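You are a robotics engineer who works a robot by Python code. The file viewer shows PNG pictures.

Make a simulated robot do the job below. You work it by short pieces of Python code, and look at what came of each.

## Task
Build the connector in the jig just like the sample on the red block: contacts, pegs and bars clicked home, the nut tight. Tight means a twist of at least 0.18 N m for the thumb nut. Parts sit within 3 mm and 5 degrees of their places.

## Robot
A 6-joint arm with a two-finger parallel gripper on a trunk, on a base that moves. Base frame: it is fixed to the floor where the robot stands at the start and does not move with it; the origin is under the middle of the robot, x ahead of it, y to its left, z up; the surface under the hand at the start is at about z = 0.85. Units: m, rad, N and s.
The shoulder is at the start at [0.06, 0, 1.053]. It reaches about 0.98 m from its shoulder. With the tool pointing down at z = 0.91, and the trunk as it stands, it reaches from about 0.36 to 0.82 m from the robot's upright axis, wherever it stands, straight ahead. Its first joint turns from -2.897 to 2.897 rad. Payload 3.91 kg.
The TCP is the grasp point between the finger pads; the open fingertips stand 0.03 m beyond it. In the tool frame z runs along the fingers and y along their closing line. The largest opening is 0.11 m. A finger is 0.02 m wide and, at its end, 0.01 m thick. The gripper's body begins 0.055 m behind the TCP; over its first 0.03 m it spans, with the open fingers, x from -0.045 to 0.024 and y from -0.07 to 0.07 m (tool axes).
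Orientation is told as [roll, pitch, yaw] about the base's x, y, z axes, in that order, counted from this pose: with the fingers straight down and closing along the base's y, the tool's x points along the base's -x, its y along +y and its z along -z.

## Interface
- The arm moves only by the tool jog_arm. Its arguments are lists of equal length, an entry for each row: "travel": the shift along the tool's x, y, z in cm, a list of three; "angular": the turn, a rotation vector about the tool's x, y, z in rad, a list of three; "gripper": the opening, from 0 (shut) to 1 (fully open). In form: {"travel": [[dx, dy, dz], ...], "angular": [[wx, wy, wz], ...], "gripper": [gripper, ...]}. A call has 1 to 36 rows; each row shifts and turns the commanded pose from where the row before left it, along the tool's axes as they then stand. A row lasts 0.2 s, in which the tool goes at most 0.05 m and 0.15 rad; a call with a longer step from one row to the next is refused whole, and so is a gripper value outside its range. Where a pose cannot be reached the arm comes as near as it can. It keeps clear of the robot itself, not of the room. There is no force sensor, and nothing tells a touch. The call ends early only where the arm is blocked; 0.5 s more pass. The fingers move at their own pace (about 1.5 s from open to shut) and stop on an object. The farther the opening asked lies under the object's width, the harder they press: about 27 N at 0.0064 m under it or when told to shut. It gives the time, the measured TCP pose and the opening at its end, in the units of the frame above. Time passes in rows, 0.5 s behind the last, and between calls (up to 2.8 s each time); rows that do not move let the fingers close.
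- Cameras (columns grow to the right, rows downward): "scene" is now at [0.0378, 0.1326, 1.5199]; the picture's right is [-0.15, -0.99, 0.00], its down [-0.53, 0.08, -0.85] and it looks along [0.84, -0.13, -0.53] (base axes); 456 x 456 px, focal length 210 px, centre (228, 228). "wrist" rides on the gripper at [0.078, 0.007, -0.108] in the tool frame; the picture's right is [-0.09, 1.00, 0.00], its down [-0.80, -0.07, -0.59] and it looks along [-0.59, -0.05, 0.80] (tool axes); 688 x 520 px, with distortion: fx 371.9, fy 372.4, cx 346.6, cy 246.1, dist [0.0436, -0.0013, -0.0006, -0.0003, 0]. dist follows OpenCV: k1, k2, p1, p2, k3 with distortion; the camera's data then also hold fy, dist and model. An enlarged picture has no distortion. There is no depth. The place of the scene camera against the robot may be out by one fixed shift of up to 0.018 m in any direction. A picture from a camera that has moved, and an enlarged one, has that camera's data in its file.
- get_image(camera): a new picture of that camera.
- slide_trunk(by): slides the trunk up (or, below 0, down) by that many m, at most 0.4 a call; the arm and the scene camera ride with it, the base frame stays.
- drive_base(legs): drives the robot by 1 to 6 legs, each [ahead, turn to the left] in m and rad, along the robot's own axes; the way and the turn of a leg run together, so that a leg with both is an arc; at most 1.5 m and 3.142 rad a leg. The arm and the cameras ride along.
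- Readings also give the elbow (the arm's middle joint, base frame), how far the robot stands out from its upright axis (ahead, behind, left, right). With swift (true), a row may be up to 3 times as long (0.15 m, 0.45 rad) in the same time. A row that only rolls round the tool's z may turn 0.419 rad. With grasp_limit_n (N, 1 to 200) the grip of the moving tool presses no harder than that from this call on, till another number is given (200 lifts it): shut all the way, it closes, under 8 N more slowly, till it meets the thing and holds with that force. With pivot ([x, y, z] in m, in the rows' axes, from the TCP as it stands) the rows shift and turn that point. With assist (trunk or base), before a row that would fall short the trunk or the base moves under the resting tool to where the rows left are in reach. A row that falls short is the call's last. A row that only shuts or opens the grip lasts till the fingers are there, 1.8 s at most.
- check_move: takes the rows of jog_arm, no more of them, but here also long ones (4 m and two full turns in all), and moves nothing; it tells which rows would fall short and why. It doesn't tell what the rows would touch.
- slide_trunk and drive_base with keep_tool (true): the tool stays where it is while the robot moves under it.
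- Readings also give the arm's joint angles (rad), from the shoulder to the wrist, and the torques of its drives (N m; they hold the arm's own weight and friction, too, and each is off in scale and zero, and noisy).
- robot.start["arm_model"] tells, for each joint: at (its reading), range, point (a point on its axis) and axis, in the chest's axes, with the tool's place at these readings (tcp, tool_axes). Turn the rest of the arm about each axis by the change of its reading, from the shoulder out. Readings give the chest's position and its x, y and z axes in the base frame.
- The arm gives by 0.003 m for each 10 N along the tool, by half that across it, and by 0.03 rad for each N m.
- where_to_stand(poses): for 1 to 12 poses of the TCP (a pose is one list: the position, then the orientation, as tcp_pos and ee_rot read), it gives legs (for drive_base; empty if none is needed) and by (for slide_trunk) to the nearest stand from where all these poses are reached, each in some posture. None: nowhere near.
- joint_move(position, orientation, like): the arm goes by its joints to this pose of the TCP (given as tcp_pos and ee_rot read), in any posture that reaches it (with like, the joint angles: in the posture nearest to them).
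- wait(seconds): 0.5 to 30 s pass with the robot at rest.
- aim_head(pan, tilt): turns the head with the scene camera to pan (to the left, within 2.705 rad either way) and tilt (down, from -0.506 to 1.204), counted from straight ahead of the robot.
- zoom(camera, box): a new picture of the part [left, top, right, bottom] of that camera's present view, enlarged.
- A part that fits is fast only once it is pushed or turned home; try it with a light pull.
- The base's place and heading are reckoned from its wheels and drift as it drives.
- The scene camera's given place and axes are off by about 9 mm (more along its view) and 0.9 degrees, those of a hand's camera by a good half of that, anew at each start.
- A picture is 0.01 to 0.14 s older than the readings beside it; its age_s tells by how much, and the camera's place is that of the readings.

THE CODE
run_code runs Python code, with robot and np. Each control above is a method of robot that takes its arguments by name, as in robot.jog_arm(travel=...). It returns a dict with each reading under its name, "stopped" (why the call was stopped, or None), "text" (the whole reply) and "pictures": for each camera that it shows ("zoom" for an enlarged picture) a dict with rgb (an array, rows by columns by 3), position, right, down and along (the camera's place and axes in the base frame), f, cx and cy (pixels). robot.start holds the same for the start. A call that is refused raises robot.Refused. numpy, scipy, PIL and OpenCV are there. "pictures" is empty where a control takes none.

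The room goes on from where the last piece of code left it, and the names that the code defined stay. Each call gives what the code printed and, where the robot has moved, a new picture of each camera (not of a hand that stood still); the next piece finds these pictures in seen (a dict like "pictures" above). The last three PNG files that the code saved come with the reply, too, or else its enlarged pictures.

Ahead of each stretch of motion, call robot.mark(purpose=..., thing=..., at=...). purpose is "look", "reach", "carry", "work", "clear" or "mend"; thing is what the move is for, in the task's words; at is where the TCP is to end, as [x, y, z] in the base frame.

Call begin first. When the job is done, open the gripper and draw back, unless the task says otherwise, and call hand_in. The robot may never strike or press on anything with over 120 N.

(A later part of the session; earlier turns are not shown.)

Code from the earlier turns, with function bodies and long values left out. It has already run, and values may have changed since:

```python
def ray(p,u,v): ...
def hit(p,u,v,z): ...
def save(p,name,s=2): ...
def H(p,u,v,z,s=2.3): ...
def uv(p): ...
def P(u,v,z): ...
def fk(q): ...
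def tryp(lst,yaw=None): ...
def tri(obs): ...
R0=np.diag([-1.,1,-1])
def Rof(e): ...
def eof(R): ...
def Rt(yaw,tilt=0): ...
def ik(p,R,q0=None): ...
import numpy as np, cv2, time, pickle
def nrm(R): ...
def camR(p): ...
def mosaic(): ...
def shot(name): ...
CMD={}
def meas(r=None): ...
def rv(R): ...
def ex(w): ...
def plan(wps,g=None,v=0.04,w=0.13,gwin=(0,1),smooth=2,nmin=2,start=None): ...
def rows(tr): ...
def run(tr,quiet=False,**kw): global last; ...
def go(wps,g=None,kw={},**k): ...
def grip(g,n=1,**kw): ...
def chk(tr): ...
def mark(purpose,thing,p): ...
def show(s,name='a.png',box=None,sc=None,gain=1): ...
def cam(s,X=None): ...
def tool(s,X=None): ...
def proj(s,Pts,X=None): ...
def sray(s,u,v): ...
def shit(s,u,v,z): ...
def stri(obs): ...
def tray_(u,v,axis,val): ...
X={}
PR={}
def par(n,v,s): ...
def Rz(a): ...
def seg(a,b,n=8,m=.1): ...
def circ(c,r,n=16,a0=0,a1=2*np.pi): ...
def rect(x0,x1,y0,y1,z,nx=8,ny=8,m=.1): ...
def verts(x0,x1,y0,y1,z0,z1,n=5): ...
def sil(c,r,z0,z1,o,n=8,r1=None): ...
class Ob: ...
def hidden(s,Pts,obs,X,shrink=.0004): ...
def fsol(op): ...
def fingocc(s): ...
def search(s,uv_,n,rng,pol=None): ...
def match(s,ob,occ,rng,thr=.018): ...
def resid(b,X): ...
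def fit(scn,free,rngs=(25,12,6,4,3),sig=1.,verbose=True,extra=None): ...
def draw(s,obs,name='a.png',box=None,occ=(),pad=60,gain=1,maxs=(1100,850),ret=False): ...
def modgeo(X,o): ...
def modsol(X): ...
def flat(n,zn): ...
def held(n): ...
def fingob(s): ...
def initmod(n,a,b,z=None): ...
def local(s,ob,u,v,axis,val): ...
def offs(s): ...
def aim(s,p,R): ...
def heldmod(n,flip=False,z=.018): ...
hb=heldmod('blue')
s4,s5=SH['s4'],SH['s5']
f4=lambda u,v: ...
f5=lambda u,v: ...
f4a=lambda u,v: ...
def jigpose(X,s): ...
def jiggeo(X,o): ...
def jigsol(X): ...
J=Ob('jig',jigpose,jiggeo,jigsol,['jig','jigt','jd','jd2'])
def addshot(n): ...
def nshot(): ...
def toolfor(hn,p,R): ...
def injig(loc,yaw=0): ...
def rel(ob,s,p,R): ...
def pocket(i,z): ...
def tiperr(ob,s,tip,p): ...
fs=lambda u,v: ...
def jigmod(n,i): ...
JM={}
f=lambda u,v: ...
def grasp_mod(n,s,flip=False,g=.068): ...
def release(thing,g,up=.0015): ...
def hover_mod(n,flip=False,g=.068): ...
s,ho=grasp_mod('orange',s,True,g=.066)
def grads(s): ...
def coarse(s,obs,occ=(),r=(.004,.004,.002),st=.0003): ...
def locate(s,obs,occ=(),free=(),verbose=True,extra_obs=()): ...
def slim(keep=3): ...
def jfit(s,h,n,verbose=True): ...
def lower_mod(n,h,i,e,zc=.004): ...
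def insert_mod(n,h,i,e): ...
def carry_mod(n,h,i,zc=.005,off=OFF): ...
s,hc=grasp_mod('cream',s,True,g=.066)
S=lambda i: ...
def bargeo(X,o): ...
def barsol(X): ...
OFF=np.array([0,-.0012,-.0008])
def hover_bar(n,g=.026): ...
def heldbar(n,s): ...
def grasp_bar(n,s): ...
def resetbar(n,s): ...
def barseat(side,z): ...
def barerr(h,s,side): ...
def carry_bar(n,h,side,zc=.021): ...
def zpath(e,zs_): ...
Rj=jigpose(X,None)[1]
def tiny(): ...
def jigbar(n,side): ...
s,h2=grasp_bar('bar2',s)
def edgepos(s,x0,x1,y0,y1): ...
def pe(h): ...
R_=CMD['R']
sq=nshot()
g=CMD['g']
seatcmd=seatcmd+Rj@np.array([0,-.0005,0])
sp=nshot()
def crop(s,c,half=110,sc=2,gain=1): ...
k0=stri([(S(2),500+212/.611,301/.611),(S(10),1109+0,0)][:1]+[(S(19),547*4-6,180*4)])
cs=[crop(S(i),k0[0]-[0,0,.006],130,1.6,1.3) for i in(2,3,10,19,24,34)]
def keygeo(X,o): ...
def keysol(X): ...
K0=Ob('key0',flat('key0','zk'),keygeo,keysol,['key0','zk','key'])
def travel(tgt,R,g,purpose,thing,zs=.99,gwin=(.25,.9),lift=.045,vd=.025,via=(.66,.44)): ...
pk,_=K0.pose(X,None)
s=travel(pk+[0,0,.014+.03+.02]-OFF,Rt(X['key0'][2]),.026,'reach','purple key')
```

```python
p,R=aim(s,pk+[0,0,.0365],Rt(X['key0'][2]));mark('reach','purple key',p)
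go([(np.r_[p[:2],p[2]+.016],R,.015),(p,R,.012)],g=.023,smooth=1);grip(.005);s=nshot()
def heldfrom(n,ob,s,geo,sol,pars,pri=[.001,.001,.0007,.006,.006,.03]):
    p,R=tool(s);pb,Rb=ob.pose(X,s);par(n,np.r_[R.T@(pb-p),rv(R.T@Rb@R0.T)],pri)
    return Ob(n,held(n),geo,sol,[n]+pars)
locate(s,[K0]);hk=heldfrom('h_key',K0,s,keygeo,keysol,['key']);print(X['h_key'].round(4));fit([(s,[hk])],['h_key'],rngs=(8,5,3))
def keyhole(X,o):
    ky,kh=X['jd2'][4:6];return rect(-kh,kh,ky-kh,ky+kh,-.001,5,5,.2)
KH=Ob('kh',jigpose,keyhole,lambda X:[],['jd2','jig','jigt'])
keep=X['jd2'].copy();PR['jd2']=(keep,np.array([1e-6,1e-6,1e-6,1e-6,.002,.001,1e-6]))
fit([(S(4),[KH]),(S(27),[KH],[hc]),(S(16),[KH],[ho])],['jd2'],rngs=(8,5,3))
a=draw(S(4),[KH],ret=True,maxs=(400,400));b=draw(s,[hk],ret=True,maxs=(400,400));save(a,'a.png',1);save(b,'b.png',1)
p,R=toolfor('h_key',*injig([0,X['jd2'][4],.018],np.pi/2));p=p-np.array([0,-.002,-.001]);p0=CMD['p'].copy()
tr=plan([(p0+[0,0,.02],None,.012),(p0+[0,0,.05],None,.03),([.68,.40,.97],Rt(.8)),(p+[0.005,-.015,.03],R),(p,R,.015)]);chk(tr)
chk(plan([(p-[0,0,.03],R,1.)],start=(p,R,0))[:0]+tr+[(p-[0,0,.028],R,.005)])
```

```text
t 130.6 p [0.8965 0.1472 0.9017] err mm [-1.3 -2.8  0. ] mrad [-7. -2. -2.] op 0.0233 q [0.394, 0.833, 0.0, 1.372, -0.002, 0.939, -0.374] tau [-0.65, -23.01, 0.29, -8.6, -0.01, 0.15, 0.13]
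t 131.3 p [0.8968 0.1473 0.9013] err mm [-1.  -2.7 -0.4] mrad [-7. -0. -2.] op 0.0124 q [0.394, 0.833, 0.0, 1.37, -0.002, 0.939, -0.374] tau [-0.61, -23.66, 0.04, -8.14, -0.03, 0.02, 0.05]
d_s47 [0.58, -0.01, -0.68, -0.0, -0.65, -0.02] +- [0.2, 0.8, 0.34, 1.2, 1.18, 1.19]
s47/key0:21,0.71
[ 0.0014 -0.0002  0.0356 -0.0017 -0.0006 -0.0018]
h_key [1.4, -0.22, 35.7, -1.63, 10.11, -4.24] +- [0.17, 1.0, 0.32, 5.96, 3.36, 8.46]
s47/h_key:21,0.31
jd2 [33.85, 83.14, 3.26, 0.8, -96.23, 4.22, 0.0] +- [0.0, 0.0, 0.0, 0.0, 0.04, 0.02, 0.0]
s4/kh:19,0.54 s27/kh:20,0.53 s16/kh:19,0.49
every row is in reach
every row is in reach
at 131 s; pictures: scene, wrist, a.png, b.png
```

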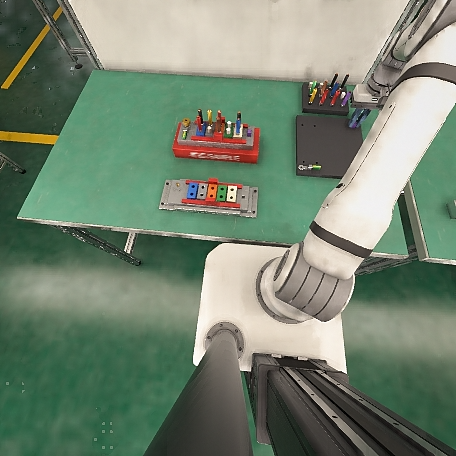

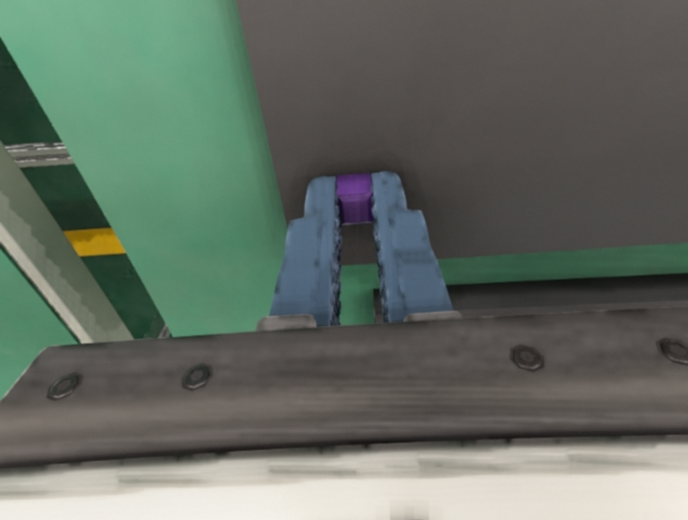

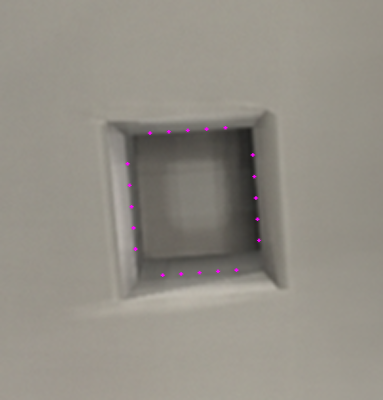

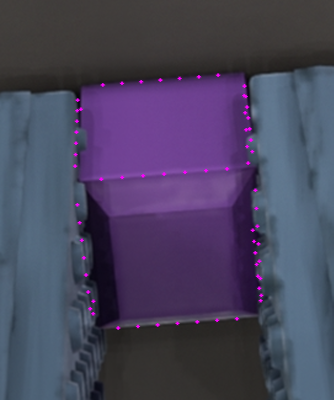

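```python
X['h_key'][1]=-.0001;X['h_key'][4]=0;PR['h_key']=(X['h_key'].copy(),np.array([.0005,.0001,.0004,.002,.002,.004]))
mark('carry','purple key',p);run(tr);s=nshot()
def jloc(s,h=None,free=(),verbose=2):
    return locate(s,[J,KH]+list(JM.values()),extra_obs=[h] if h else [],free=([h.name] if h else [])+list(free),verbose=verbose)
jloc(s,hk);kseat=injig([0,X['jd2'][4],0],np.pi/2);rel(hk,s,*kseat);e=tiperr(hk,s,[0,0,-.008],kseat[0]-[0,0,.008])
draw(s,[J,KH,hk]+list(JM.values()),'a.png',box=(1000,300,1900,1200),maxs=(800,800))
z=robot.zoom(camera='scene',box=[205,160,281,236])['pictures']['zoom'];save(z,'b.png',1.6)
```

```text
t 136.0 p [0.5685 0.5272 0.9295] err mm [-1.1 -1.9 -0.9] mrad [ 2. -2. -3.] op 0.0123 q [-0.459, 0.126, 0.0, 2.538, 0.017, 0.469, -1.103] tau [-0.28, -8.59, 0.6, -5.6, 0.08, -0.12, 0.01]
h_key [1.48, -0.1, 35.57, -1.56, 1.55, -4.78] +- [0.16, 0.1, 0.27, 1.99, 1.9, 3.71]
s48/jig:28,0.13 s48/kh:14,0.39 s48/j_green:15,0.21 s48/j_cream:7,0.25 s48/j_bar1:16,1.63 s48/j_bar2:19,1.03 s48/h_key:21,1.00
rel mm [ 0.52  0.45 18.09] mrad [11.  -2.3 -2.5]
tip err mm [ 0.56  0.52 18.09]
a.png origin 1000 300 scale 0.889
at 136 s; pictures: scene, wrist, a.png, b.png
```

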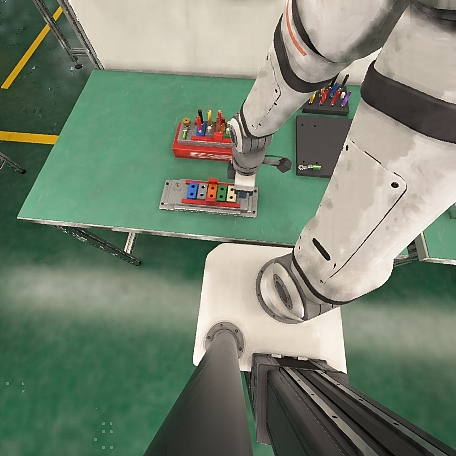

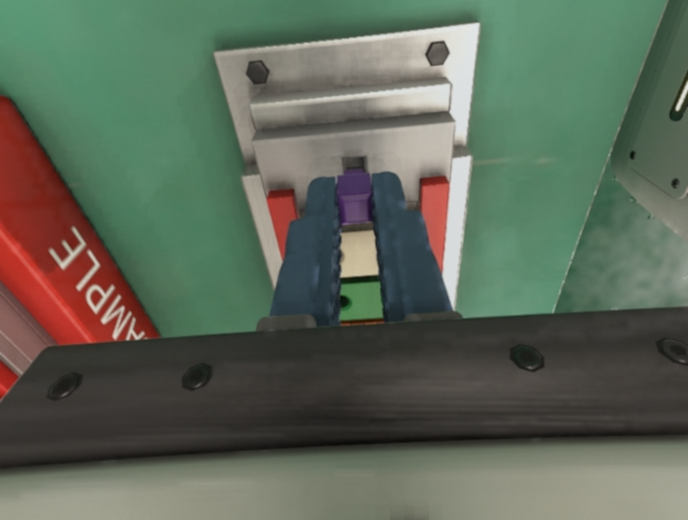

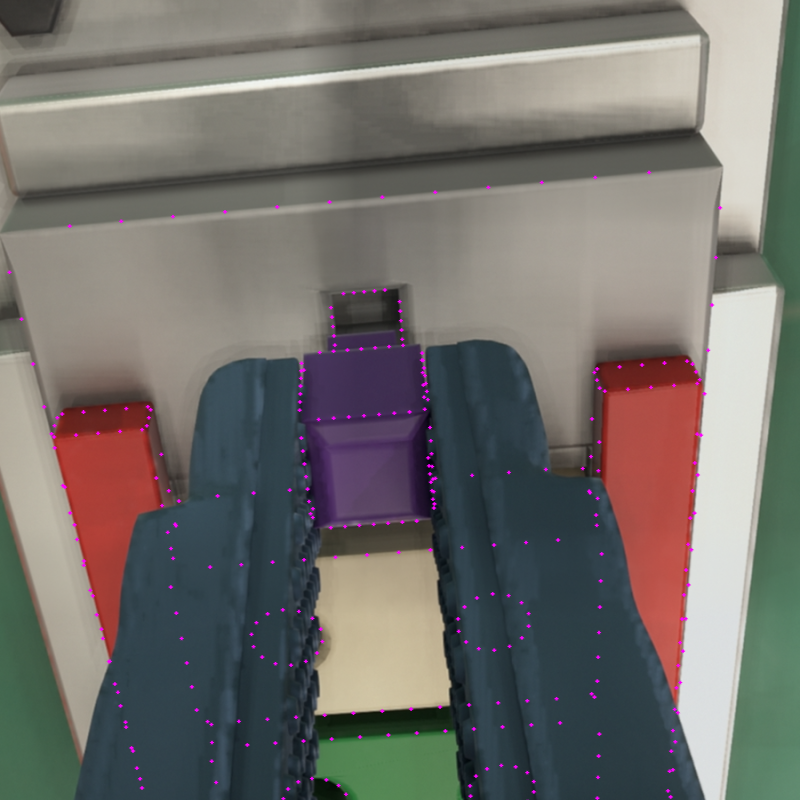

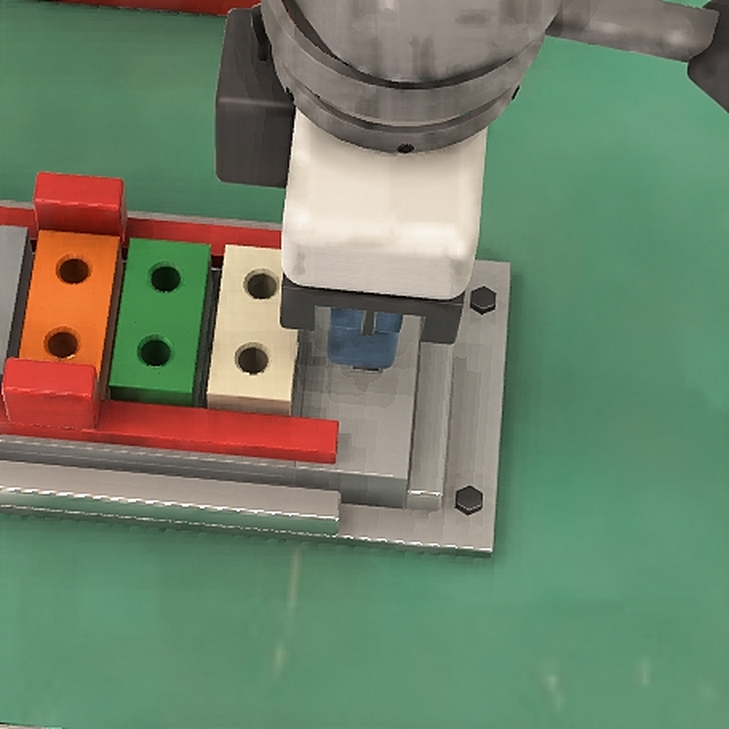

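```python
seatcmd=CMD['p']-e;R_=CMD['R'];g=CMD['g']
mark('carry','purple key',seatcmd)
run([(seatcmd+[0,0,z],R_,g) for z in(.0165,.013,.010,.007,.004,.002)])
s=nshot();jloc(s,hk,verbose=False);e2,_=rel(hk,s,*kseat)
if e2[2]<.004:
    mark('work','purple key',seatcmd)
    run([(seatcmd+[0,0,z],R_,g) for z in(-.001,-.004,-.007,-.007)])
    sp=nshot();jloc(sp,hk,verbose=False);rel(hk,sp,*kseat)
    run([(seatcmd+[0,0,z],R_,g) for z in(-.002,.002,.003,.003)])
    s=nshot();jloc(s,hk,verbose=False);rel(hk,s,*kseat)
draw(s,[J,KH,hk]+list(JM.values()),'a.png',box=(1000,300,1900,1200),maxs=(600,600))
```

```text
t 137.5 p [0.5692 0.5286 0.9165] err mm [0.2 0.1 2.1] mrad [ 0. -4. -3.] op 0.0124 q [-0.461, 0.162, 0.0, 2.546, 0.019, 0.424, -1.101] tau [-0.06, -6.97, 0.22, -3.47, -0.03, -0.21, 0.0]
rel mm [-0.12 -0.27  6.24] mrad [10.1 -3.3 -2.2]
a.png origin 1000 300 scale 0.667
at 137 s; pictures: scene, wrist, a.png
```

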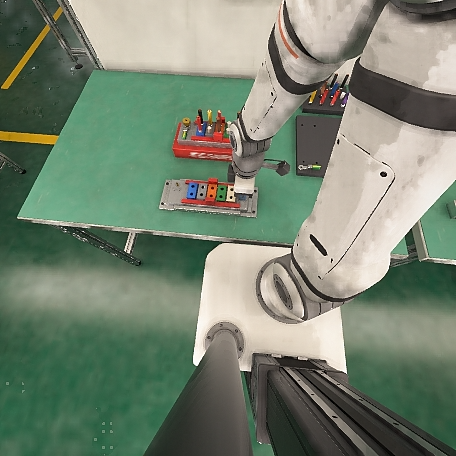

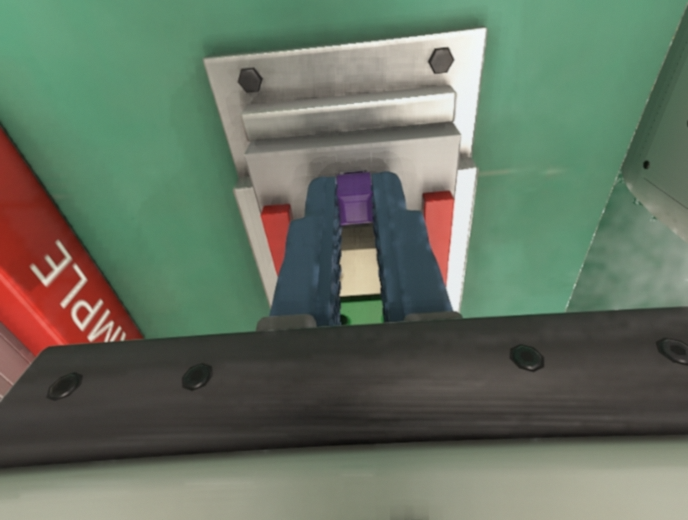

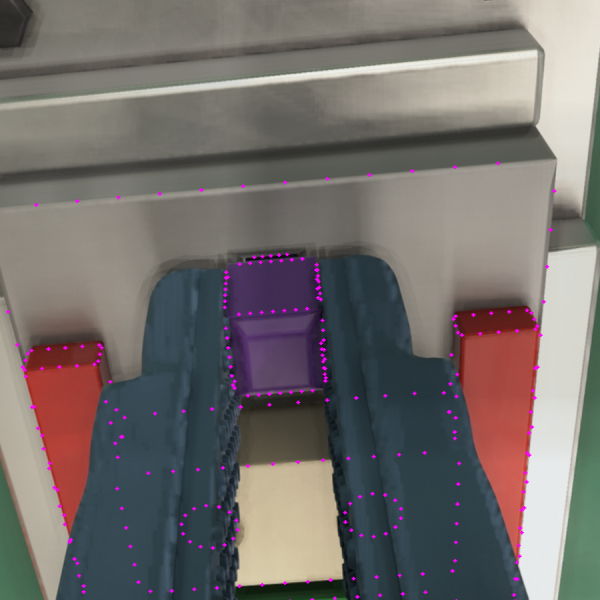

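```python
s48=S(48)
a,o1=crop(s48,hk.pose(X,s48)[0],110,3,1.6);b,o2=crop(s,hk.pose(X,s)[0],110,3,1.6);print(o1,o2);save(np.hstack([a,b]),'a.png',1)
for hw in(.0035,.004):
  for q in[(336,336),(400,331)]: print(hw,local(s48,hk,1000+q[0]/.889,300+q[1]/.889,0,-hw))
print('hole floor',local(S(4),J,900+540/1.375,220/1.375,1,-.0962+.0042))
```

```text
(1301, 641) (1301, 641)
0.0035 [ -3.5  -3.  -10.1]
0.0035 [ -3.5   4.5 -10. ]
0.004 [-4.  -2.9 -9. ]
0.004 [-4.   4.5 -8.9]
hole floor [  0.8 -92.   -8.9]
at 137 s; pictures: a.png
```

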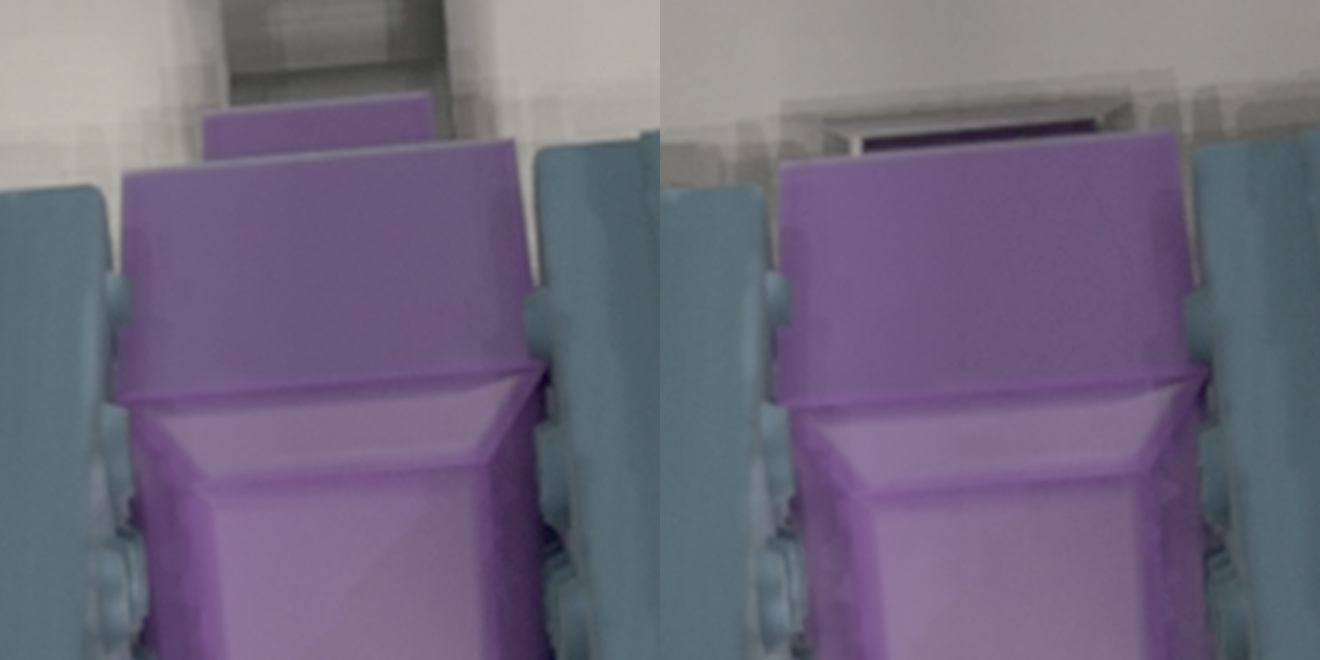

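```python
seatcmd=seatcmd+Rj@np.array([.0002,-.0005,0])
mark('work','purple key',seatcmd)
run([(seatcmd+[0,0,z],R_,g) for z in(.004,.002,0)])
PR['h_key'][1][:]=[.0007,.0002,.0007,.005,.05,.01]
s=nshot();jloc(s,hk);e2,_=rel(hk,s,*kseat)
b,o2=crop(s,hk.pose(X,s)[0],110,3,1.6);save(b,'a.png',1)
```

```text
t 138.3 p [0.568  0.5267 0.9136] err mm [-1.2 -1.3  1.2] mrad [ 4. -2. -1.] op 0.0124 q [-0.457, 0.169, 0.0, 2.55, 0.028, 0.412, -1.115] tau [0.18, -7.54, 0.13, -4.01, -0.27, -0.15, 0.05]
h_key [1.85, -0.1, 35.8, -1.61, 49.95, -3.77] +- [0.17, 0.2, 0.32, 4.87, 4.39, 6.7]
s50/jig:30,0.44 s50/j_green:5,0.29 s50/j_cream:8,0.21 s50/j_bar1:9,1.58 s50/j_bar2:11,1.82 s50/h_key:21,0.09
rel mm [-0.09 -0.69  3.04] mrad [-36.3  -3.8  -3.2]
at 138 s; pictures: scene, wrist, a.png
```

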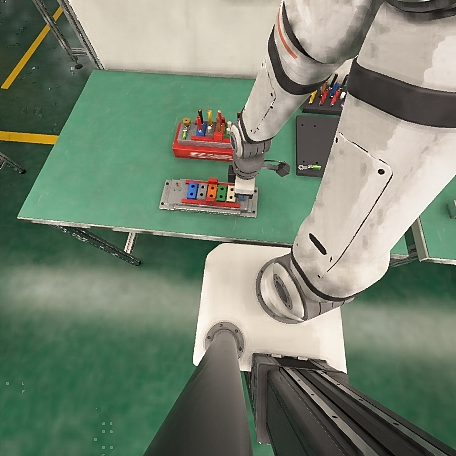

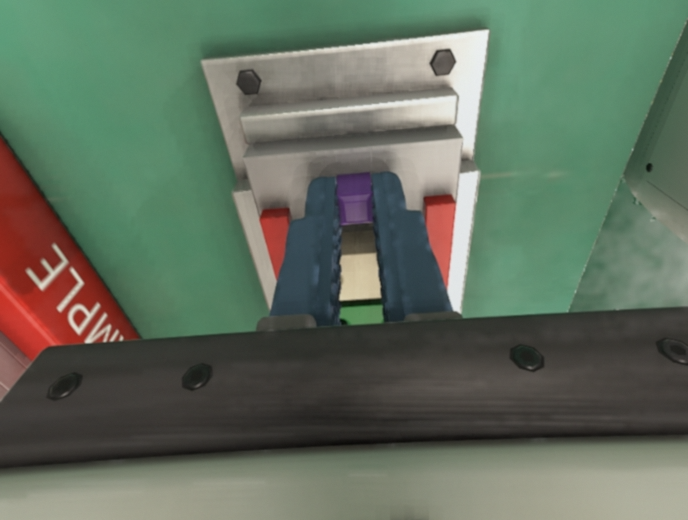

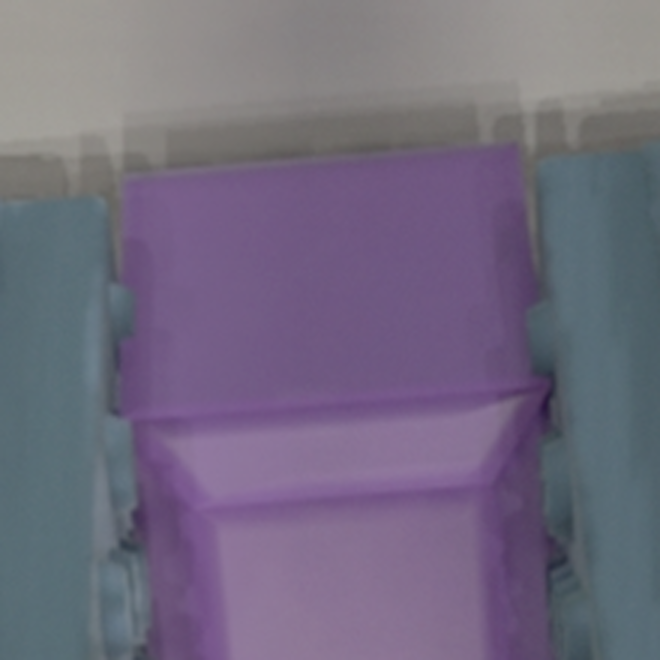

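```python
seatcmd=seatcmd+Rj@np.array([0,.0003,0])
mark('work','purple key',seatcmd)
run([(seatcmd+[0,0,z],R_,g) for z in(-.003,-.006,-.008,-.008)])
sp=nshot();jloc(sp,hk);rel(hk,sp,*kseat)
run([(seatcmd+[0,0,z],R_,g) for z in(-.002,.002,.0035,.0035)])
s=nshot();jloc(s,hk);rel(hk,s,*kseat)
for s_ in(S(49),S(50),sp,s): print(((Rj.T@(tool(s_)[0]-X['jig'][:3]))*1e3).round(2),(offs(s_)[0]*1e3).round(1))
b,o2=crop(s,hk.pose(X,s)[0],110,2,1.6);save(b,'a.png',1)
```

```text
t 139.3 p [0.5678 0.5265 0.911 ] err mm [-1.4 -1.8  6.6] mrad [ 1. -8. -2.] op 0.0125 q [-0.461, 0.18, 0.0, 2.552, 0.017, 0.396, -1.101] tau [-1.09, -3.5, 0.3, -0.8, 0.04, -0.05, 0.01]
h_key [1.43, -0.1, 35.81, -1.65, 74.07, -3.85] +- [0.3, 0.2, 0.43, 4.9, 6.97, 7.83]
s51/jig:30,0.25 s51/j_green:4,0.03 s51/j_cream:8,0.29 s51/j_bar1:9,1.76 s51/j_bar2:10,1.19 s51/h_key:17,0.17
rel mm [ 0.06 -0.26 -0.31] mrad [-61.2  -8.3  -2.6]
t 140.2 p [0.5696 0.5263 0.9125] err mm [ 0.4 -2.  -3.4] mrad [ 4. -4. -3.] op 0.012 q [-0.456, 0.171, 0.0, 2.552, 0.026, 0.41, -1.114] tau [0.41, -10.59, -0.14, -5.7, -0.22, 0.07, 0.07]
h_key [1.16, -0.1, 35.24, -1.74, 36.19, -3.13] +- [0.21, 0.2, 0.36, 4.9, 5.87, 7.69]
s52/jig:29,0.29 s52/j_green:4,0.32 s52/j_cream:7,0.21 s52/j_bar1:9,0.30 s52/j_bar2:13,1.26 s52/h_key:21,0.27
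rel mm [ 0.15 -0.22  0.56] mrad [-23.5  -3.3  -2.4]
[ -0.39 -95.34  41.73] [ 0.4 -1.6  3.1]
[ -0.38 -95.55  38.86] [ 0.3 -1.3  2.2]
[ -0.4  -95.53  35.52] [ 0.2 -1.6  6.9]
[ -0.13 -95.74  35.81] [ 0.5 -1.8 -4.3]
at 140 s; pictures: scene, wrist, a.png
```

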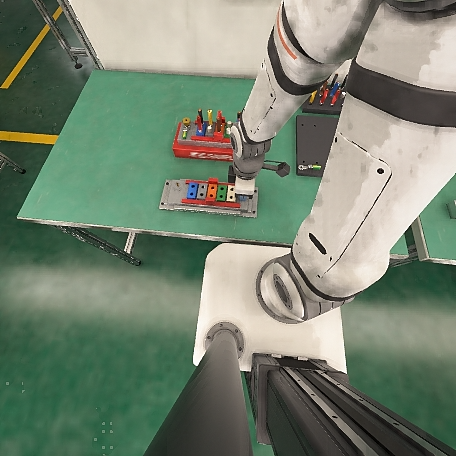

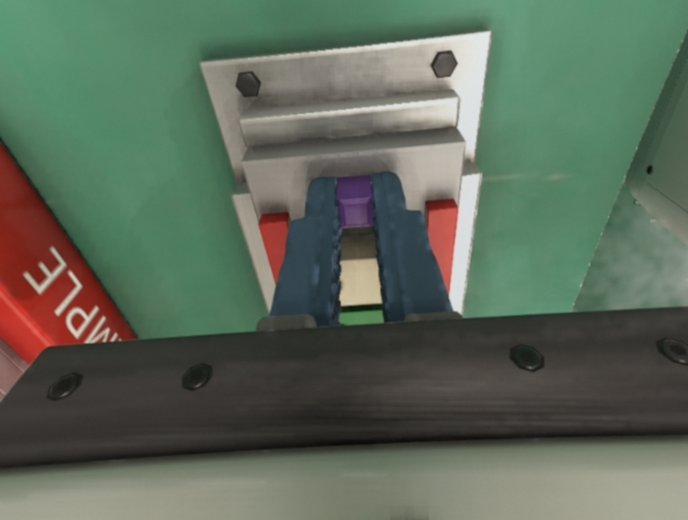

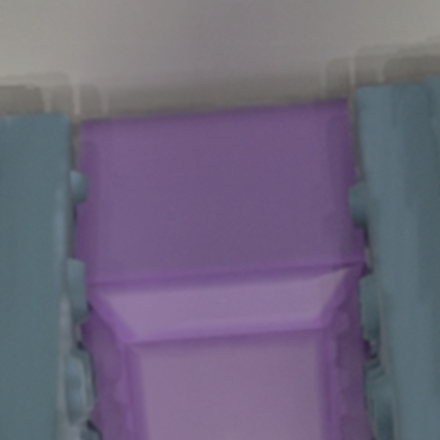

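```python
f9=lambda u,v:(950+u/.952,100+v/.952)
st=stri([(s4,*f4(359,620)),(s5,*f5(397,680)),(S(9),*f9(323,937))]);print(st,(Rj.T@(st[0]-X['jig'][:3])*1e3).round(1))
c=injig([.012,.112,.005])[0]
cs=[crop(S(i),c,170,1.3,.9) for i in(4,6,8,9)];print([c[1] for c in cs])
l0=np.array([.70,.32,.87]);ls=[crop(S(i),l0,260,.85,1) for i in(0,10,14,11)];print([c[1] for c in ls])
save(np.vstack([np.hstack([c[0] for c in cs[:2]]),np.hstack([c[0] for c in cs[2:]])]),'a.png',1)
save(np.vstack([np.hstack([c[0] for c in ls[:2]]),np.hstack([c[0] for c in ls[2:]])]),'b.png',1)
z=robot.zoom(camera='scene',box=[168,108,244,184])['pictures']['zoom'];save(z['rgb'][:250,:250].copy(),'c.png',3.5)
```

```text
(array([0.595 , 0.7345, 0.8913]), [0.3, 0.9, 0.8]) [ 20.1 112.8  15.5]
[(1157, 1037), (1170, 916), (1171, 1007), (1181, 853)]
[(2117, 301), (2246, 723), (1991, 343), (2252, 941)]
at 140 s; pictures: a.png, b.png, c.png
```

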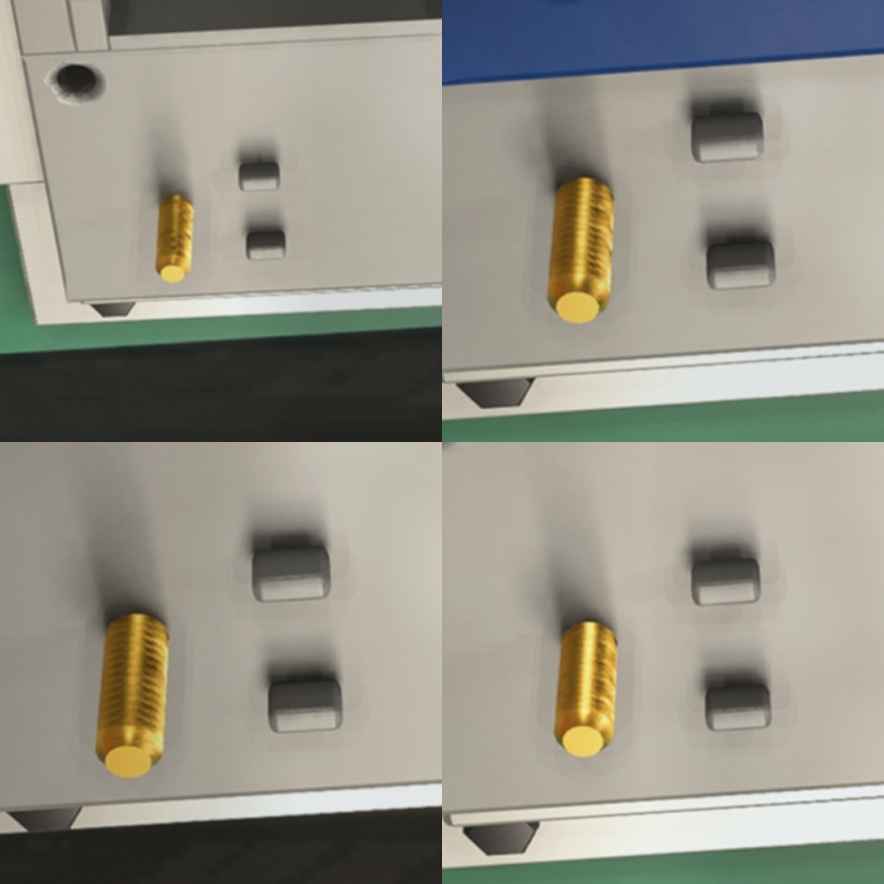

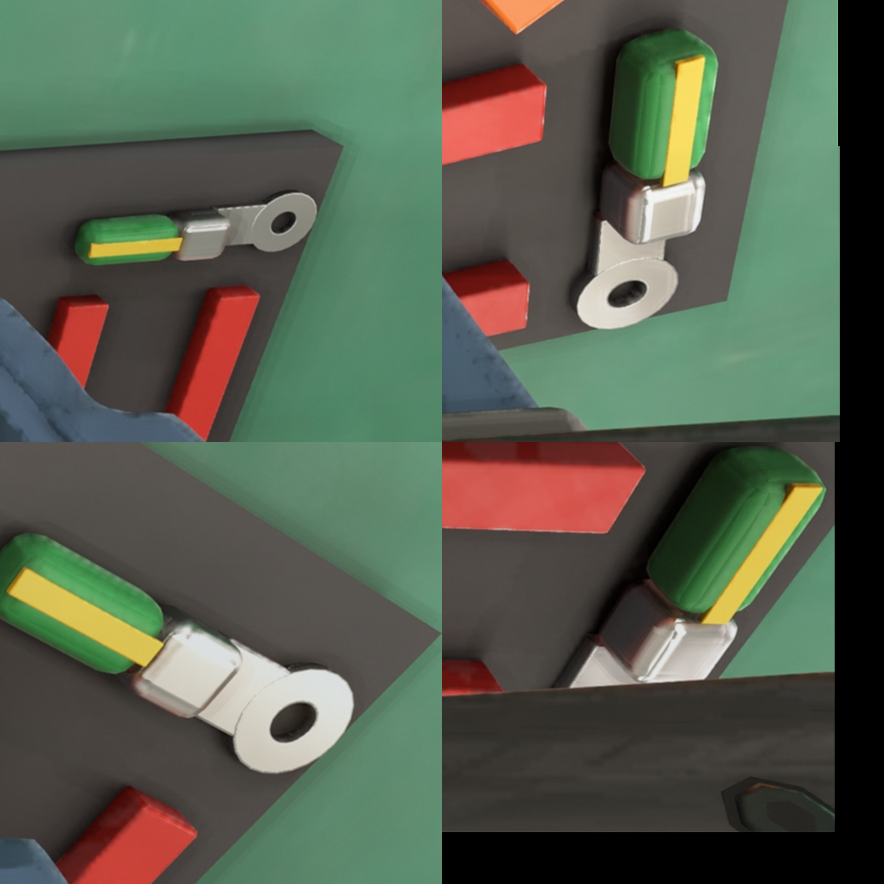

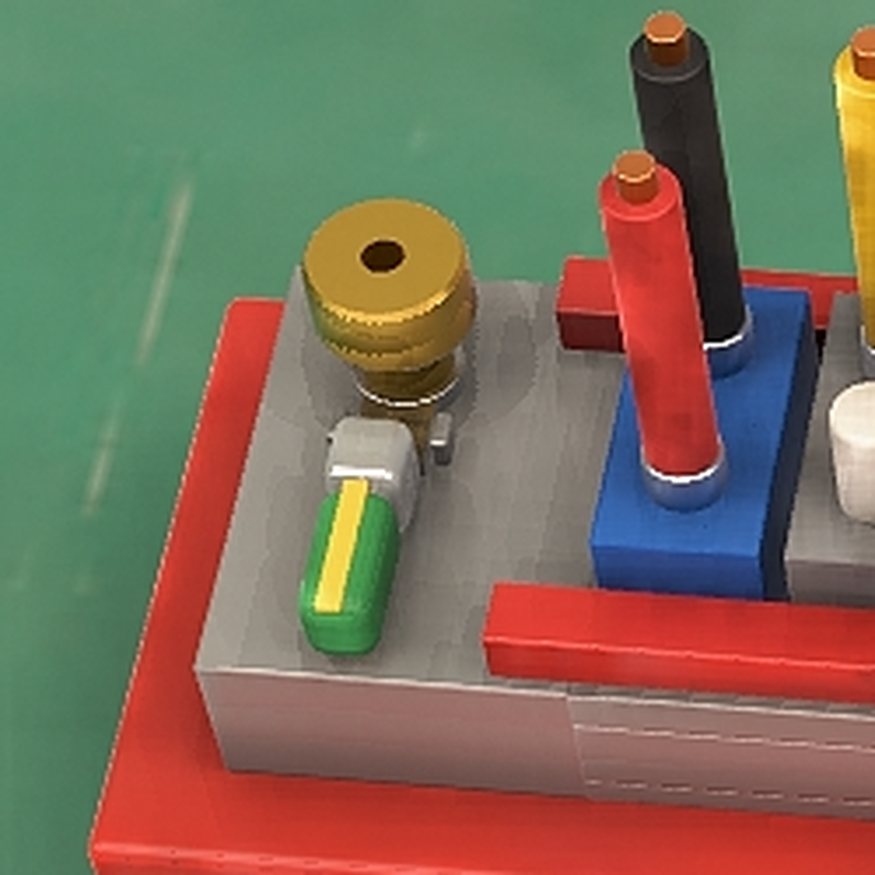

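```python
L0=lambda u,v:(2117+u/.85,301+v/.85);L10=lambda u,v:(2246+(u-442)/.85,723+v/.85);L14=lambda u,v:(1991+u/.85,343+(v-442)/.85)
rc=stri([(S(0),*L0(283,221)),(S(10),*L10(627,292)),(S(14),*L14(294,720))]);print(rc)
e1=stri([(S(0),*L0(91,251)),(S(10),*L10(690,60)),(S(14),*L14(17,580))]);print(e1)
e2=stri([(S(0),*L0(182,244)),(S(10),*L10(675,184)),(S(14),*L14(154,654))]);print(e2)
src=r'''
def luggeo(X,o):
    ro,ri,t,nw,sw,s0,s1,sz=X['lug']
    return [circ((0,0,t),ro,26,-.9,np.pi+.9),circ((0,0,t),ri,16)]+[seg((k*nw,-.009,t),(k*nw,-.016,t),5) for k in(-1,1)]+rect(-sw,sw,s1,s0,sz,2,12,.15)
def lugsol(X): return [('b',(-.0055,-.056,0),(.0055,-.018,.011))]
def studgeo(X,o):
    x,y,z,rt,r,px,py,pz=X['stud']
    return [circ((x,y,z),rt,14)]+sil((x,y),r,.002,z-.003,o,8)+[seg((px+a*.003,y+b*py,0.0005),(px+a*.003,y+b*py,pz),3) for a in(-1,1) for b in()]
ST=Ob('stud',jigpose,studgeo,lambda X:[('c',X['stud'][:2],.003,0,X['stud'][2]-.001)],['stud','jig','jigt'])
'''
open('lib9.py','a').write(src);exec(src)
d=rc[0]-e1[0];par('lug0',[rc[0][0],rc[0][1],np.arctan2(d[1],d[0])-np.pi/2],[.003,.003,.1]);par('zl',[.865],1e-5)
par('lug',[.009,.0036,rc[0][2]-.865,.005,.0018,-np.linalg.norm((rc[0]-e2[0])[:2]),-np.linalg.norm(d[:2]),e1[0][2]-.865],.002)
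LG=Ob('lug0',flat('lug0','zl'),luggeo,lugsol,['lug0','zl','lug'])
fit([(S(i),[LG]) for i in(0,10,14)],['lug','lug0'],rngs=(10,6,4,3))
par('stud',[.0201,.1128,.0155,.002,.003,.005,.0075,.005],.002)
fit([(S(i),[ST],[hb] if i!=9 else []) for i in(4,5,6,7,8,9)],['stud'],rngs=(6,4,3))
F8=lambda u,v:(1171+u/1.3,1007+(v-442)/1.3)
for q in[(254,552),(329,546),(270,682),(341,676)]: print('post base',local(S(8),J,*F8(*q),2,0))
for q in[(254,602),(330,597),(271,733),(342,728)]: print('post top far',local(S(8),J,*F8(*q),2,.005))
a=draw(S(14),[LG],ret=True,maxs=(700,500));save(a,'a.png',1)
```

```text
(array([0.7028, 0.3401, 0.8666]), [1.1, 1.3, 1.2])
(array([0.7027, 0.2804, 0.8758]), [1.3, 1.2, 1.9])
(array([0.7027, 0.3059, 0.8761]), [2.4, 0.9, 3.5])
lug [8.96, 3.4, 1.85, 5.99, 1.96, -33.98, -59.8, 11.01] +- [0.02, 0.03, 0.05, 0.05, 0.02, 0.14, 0.09, 0.04]
lug0 [702.99, 339.97, -7.33] +- [0.02, 0.05, 0.6]
s0/lug0:77,0.75 s10/lug0:75,0.23 s14/lug0:77,0.29
stud [20.0, 112.1, 16.22, 1.96, 2.93, 5.0, 7.5, 5.0] +- [0.04, 0.24, 0.25, 0.02, 0.02, 2.0, 2.0, 2.0]
s4/stud:30,0.23 s5/stud:25,0.16 s6/stud:30,0.09 s7/stud:30,0.11 s8/stud:30,0.16 s9/stud:30,0.14
post base [  8.2 103.3   0. ]
post base [  1.4 103.2   0. ]
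post base [  8.2 119.7   0. ]
post base [  1.4 119.6   0. ]
post top far [  8.4 104.8   5. ]
post top far [  1.6 104.8   5. ]
post top far [  8.3 121.5   5. ]
post top far [  1.6 121.4   5. ]
at 140 s; pictures: a.png
```

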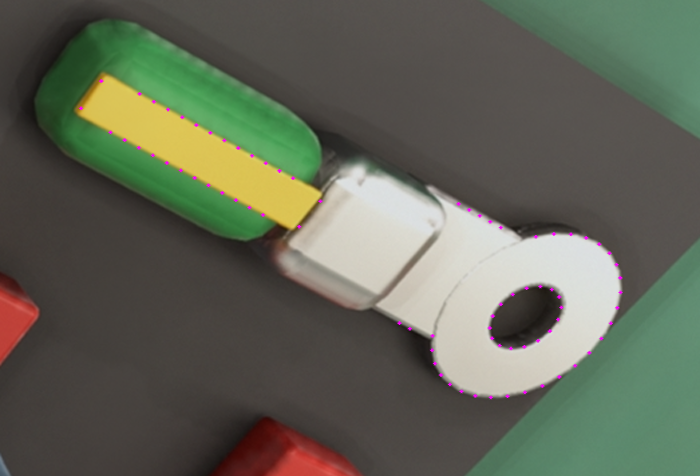

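```python
def jigkey():
    par('j_key',[0,X['jd2'][4],0,0,0,0],[.0005,.0005,.002,.02,.02,.02])
    def pose(X,s):
        p,R=jigpose(X,s);h=X['j_key'];return p+R@h[:3],R@ex(h[3:])
    return Ob('j_key',pose,keygeo,keysol,['j_key','jig','jigt','key'])
JM['key']=jigkey()
release('purple key',.023,up=-.0035)
pl,Rl=LG.pose(X,None);gp=pl+Rl@np.array([0,-.031,0]);Rg=Rt(X['lug0'][2]+np.pi/2)
tgt=gp+[0,0,.011+.032+.018]-OFF;p0=CMD['p'].copy()
mark('reach','earth lug',tgt)
go([(p0+[0,0,.035],None,.025),([.63,.43,.965],None),(tgt+[-.01,.02,.02],Rg),(tgt,None,.02)],g=.026,gwin=(.25,.9))
s=nshot();locate(s,[LG]);draw(s,[LG],'a.png',pad=150,maxs=(700,700));slim()
z=robot.zoom(camera='scene',box=[205,160,281,236])['pictures']['zoom'];save(z,'b.png',1.6)
```

```text
t 143.6 p [0.7038 0.3081 0.9256] err mm [ 1.  -2.  -1.2] mrad [-1.  3. -0.] op 0.0262 q [0.216, 0.342, 0.0, 2.208, 0.0, 0.595, -1.785] tau [-1.05, -13.79, -0.01, -5.9, -0.13, -0.05, 0.11]
d_s53 [-0.37, 0.11, -0.26, -0.24, 0.16, 0.52] +- [0.07, 0.11, 0.21, 1.16, 1.17, 0.64]
s53/lug0:80,0.13
a.png origin 1212 285 scale 0.856
at 144 s; pictures: scene, wrist, a.png, b.png
```

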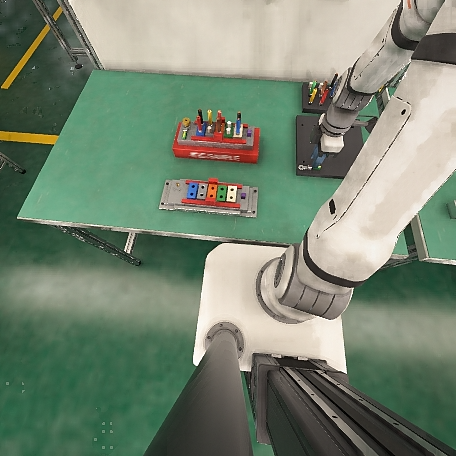

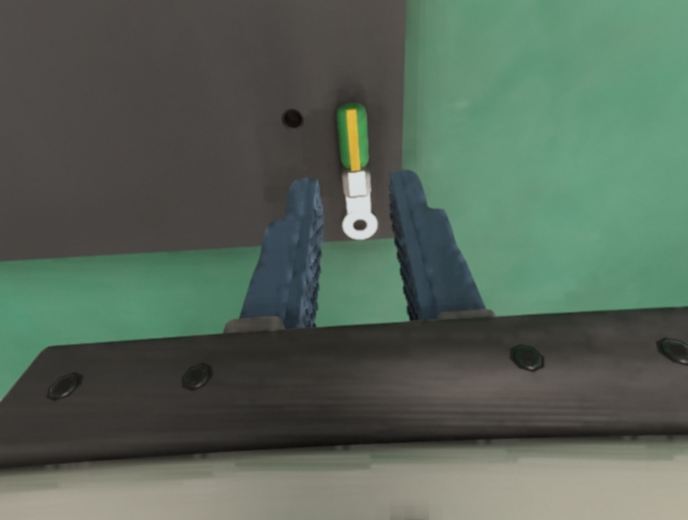

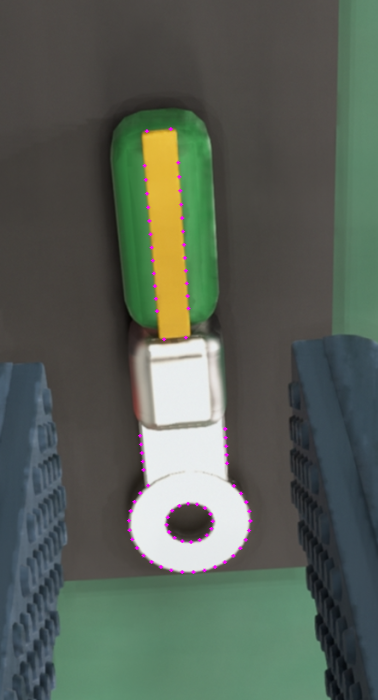

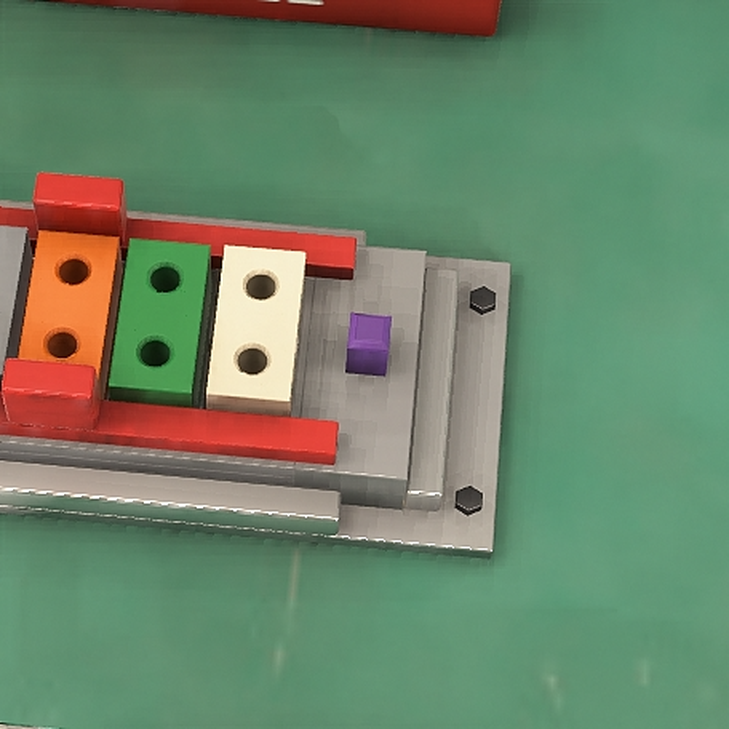

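```python
p,R=aim(s,gp+[0,0,.034],Rg);mark('reach','earth lug',p)
go([(np.r_[p[:2],p[2]+.015],R,.015),(p,R,.01)],g=.022,smooth=1);grip(.004);s=nshot()
locate(s,[LG]);hl=heldfrom('h_lug',LG,s,luggeo,lugsol,['lug'],[.001,.001,.001,.02,.02,.03]);print(X['h_lug'].round(4));fit([(s,[hl])],['h_lug'],rngs=(8,5,3))
draw(s,[hl],'b.png',pad=120,maxs=(600,600))
def lugseat(z): return injig([X['stud'][0],X['stud'][1]+.0001,z],-np.pi/2)
p,R=toolfor('h_lug',*lugseat(.022));print(eof(R));p=p-OFF;p0=CMD['p'].copy()
assert abs(eof(R)[2])<.15
tr=plan([(p0+[0,0,.07],None,.025),([.62,.48,.985],Rt(.9)),(p+[0.0,-.03,.05],R),(p+[0,0,.02],R,.025),(p,R,.015)]);chk(tr)
mark('carry','earth lug',p);run(tr);s=nshot()
def jloc(s,h=None,free=(),verbose=2,more=()):
    return locate(s,[J,ST]+list(JM.values())+list(more),extra_obs=[h] if h else [],free=([h.name] if h else [])+list(free),verbose=verbose)
jloc(s,hl);rel(hl,s,*lugseat(0));draw(s,[J,ST,hl]+list(JM.values()),'a.png',box=(700,300,1900,1250),maxs=(1100,900))
```

```text
t 144.7 p [0.7022 0.3091 0.8998] err mm [ 0.4 -1.9  0.4] mrad [0. 3. 1.] op 0.0219 q [0.215, 0.396, 0.0, 2.227, 0.002, 0.517, -1.785] tau [-0.16, -14.26, 0.47, -5.76, -0.05, -0.07, 0.0]
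t 145.5 p [0.7023 0.3091 0.8996] err mm [ 0.5 -1.9  0.2] mrad [0. 3. 1.] op 0.0114 q [0.215, 0.398, 0.0, 2.227, 0.002, 0.517, -1.785] tau [-0.42, -14.46, 0.15, -6.0, -0.08, -0.04, 0.05]
d_s54 [-0.28, 0.18, -1.19, -0.44, -0.06, -0.65] +- [0.04, 0.1, 0.18, 1.17, 1.18, 0.75]
s54/lug0:53,0.19
[-3.0500e-02 -0.0000e+00  3.4100e-02 -5.0000e-04  1.0000e-03  1.5714e+00]
h_lug [-30.78, -0.04, 34.41, -2.26, -5.93, 1570.2] +- [0.3, 0.05, 0.37, 8.63, 8.77, 2.09]
s54/h_lug:53,0.18
b.png origin 1233 400 scale 0.747
[ 0.00292598  0.00553692 -0.02530527]
every row is in reach
t 150.0 p [0.5644 0.7323 0.931 ] err mm [ 0.1 -3.4 -2.2] mrad [-4. -2. -1.] op 0.0114 q [-0.92, 0.36, 0.0, 2.154, 0.005, 0.628, 0.937] tau [-0.63, -14.81, 0.0, -6.47, -0.08, -0.02, 0.05]
h_lug [-30.48, -0.03, 33.79, 3.97, 1.6, 1570.1] +- [0.31, 0.04, 0.38, 8.51, 8.29, 2.01]
s55/jig:40,1.44 s55/stud:1,0.84 s55/j_blue:63,1.86 s55/j_green:48,0.37 s55/j_orange:60,0.86 s55/j_grey:69,1.07 s55/j_cream:7,0.95 s55/j_bar1:47,1.26 s55/j_bar2:99,0.63 s55/h_lug:53,0.09
rel mm [-0.03 -0.12 22.53] mrad [-2.5  9.5 -1.8]
a.png origin 700 300 scale 0.917
at 150 s; pictures: scene, wrist, b.png, a.png
```

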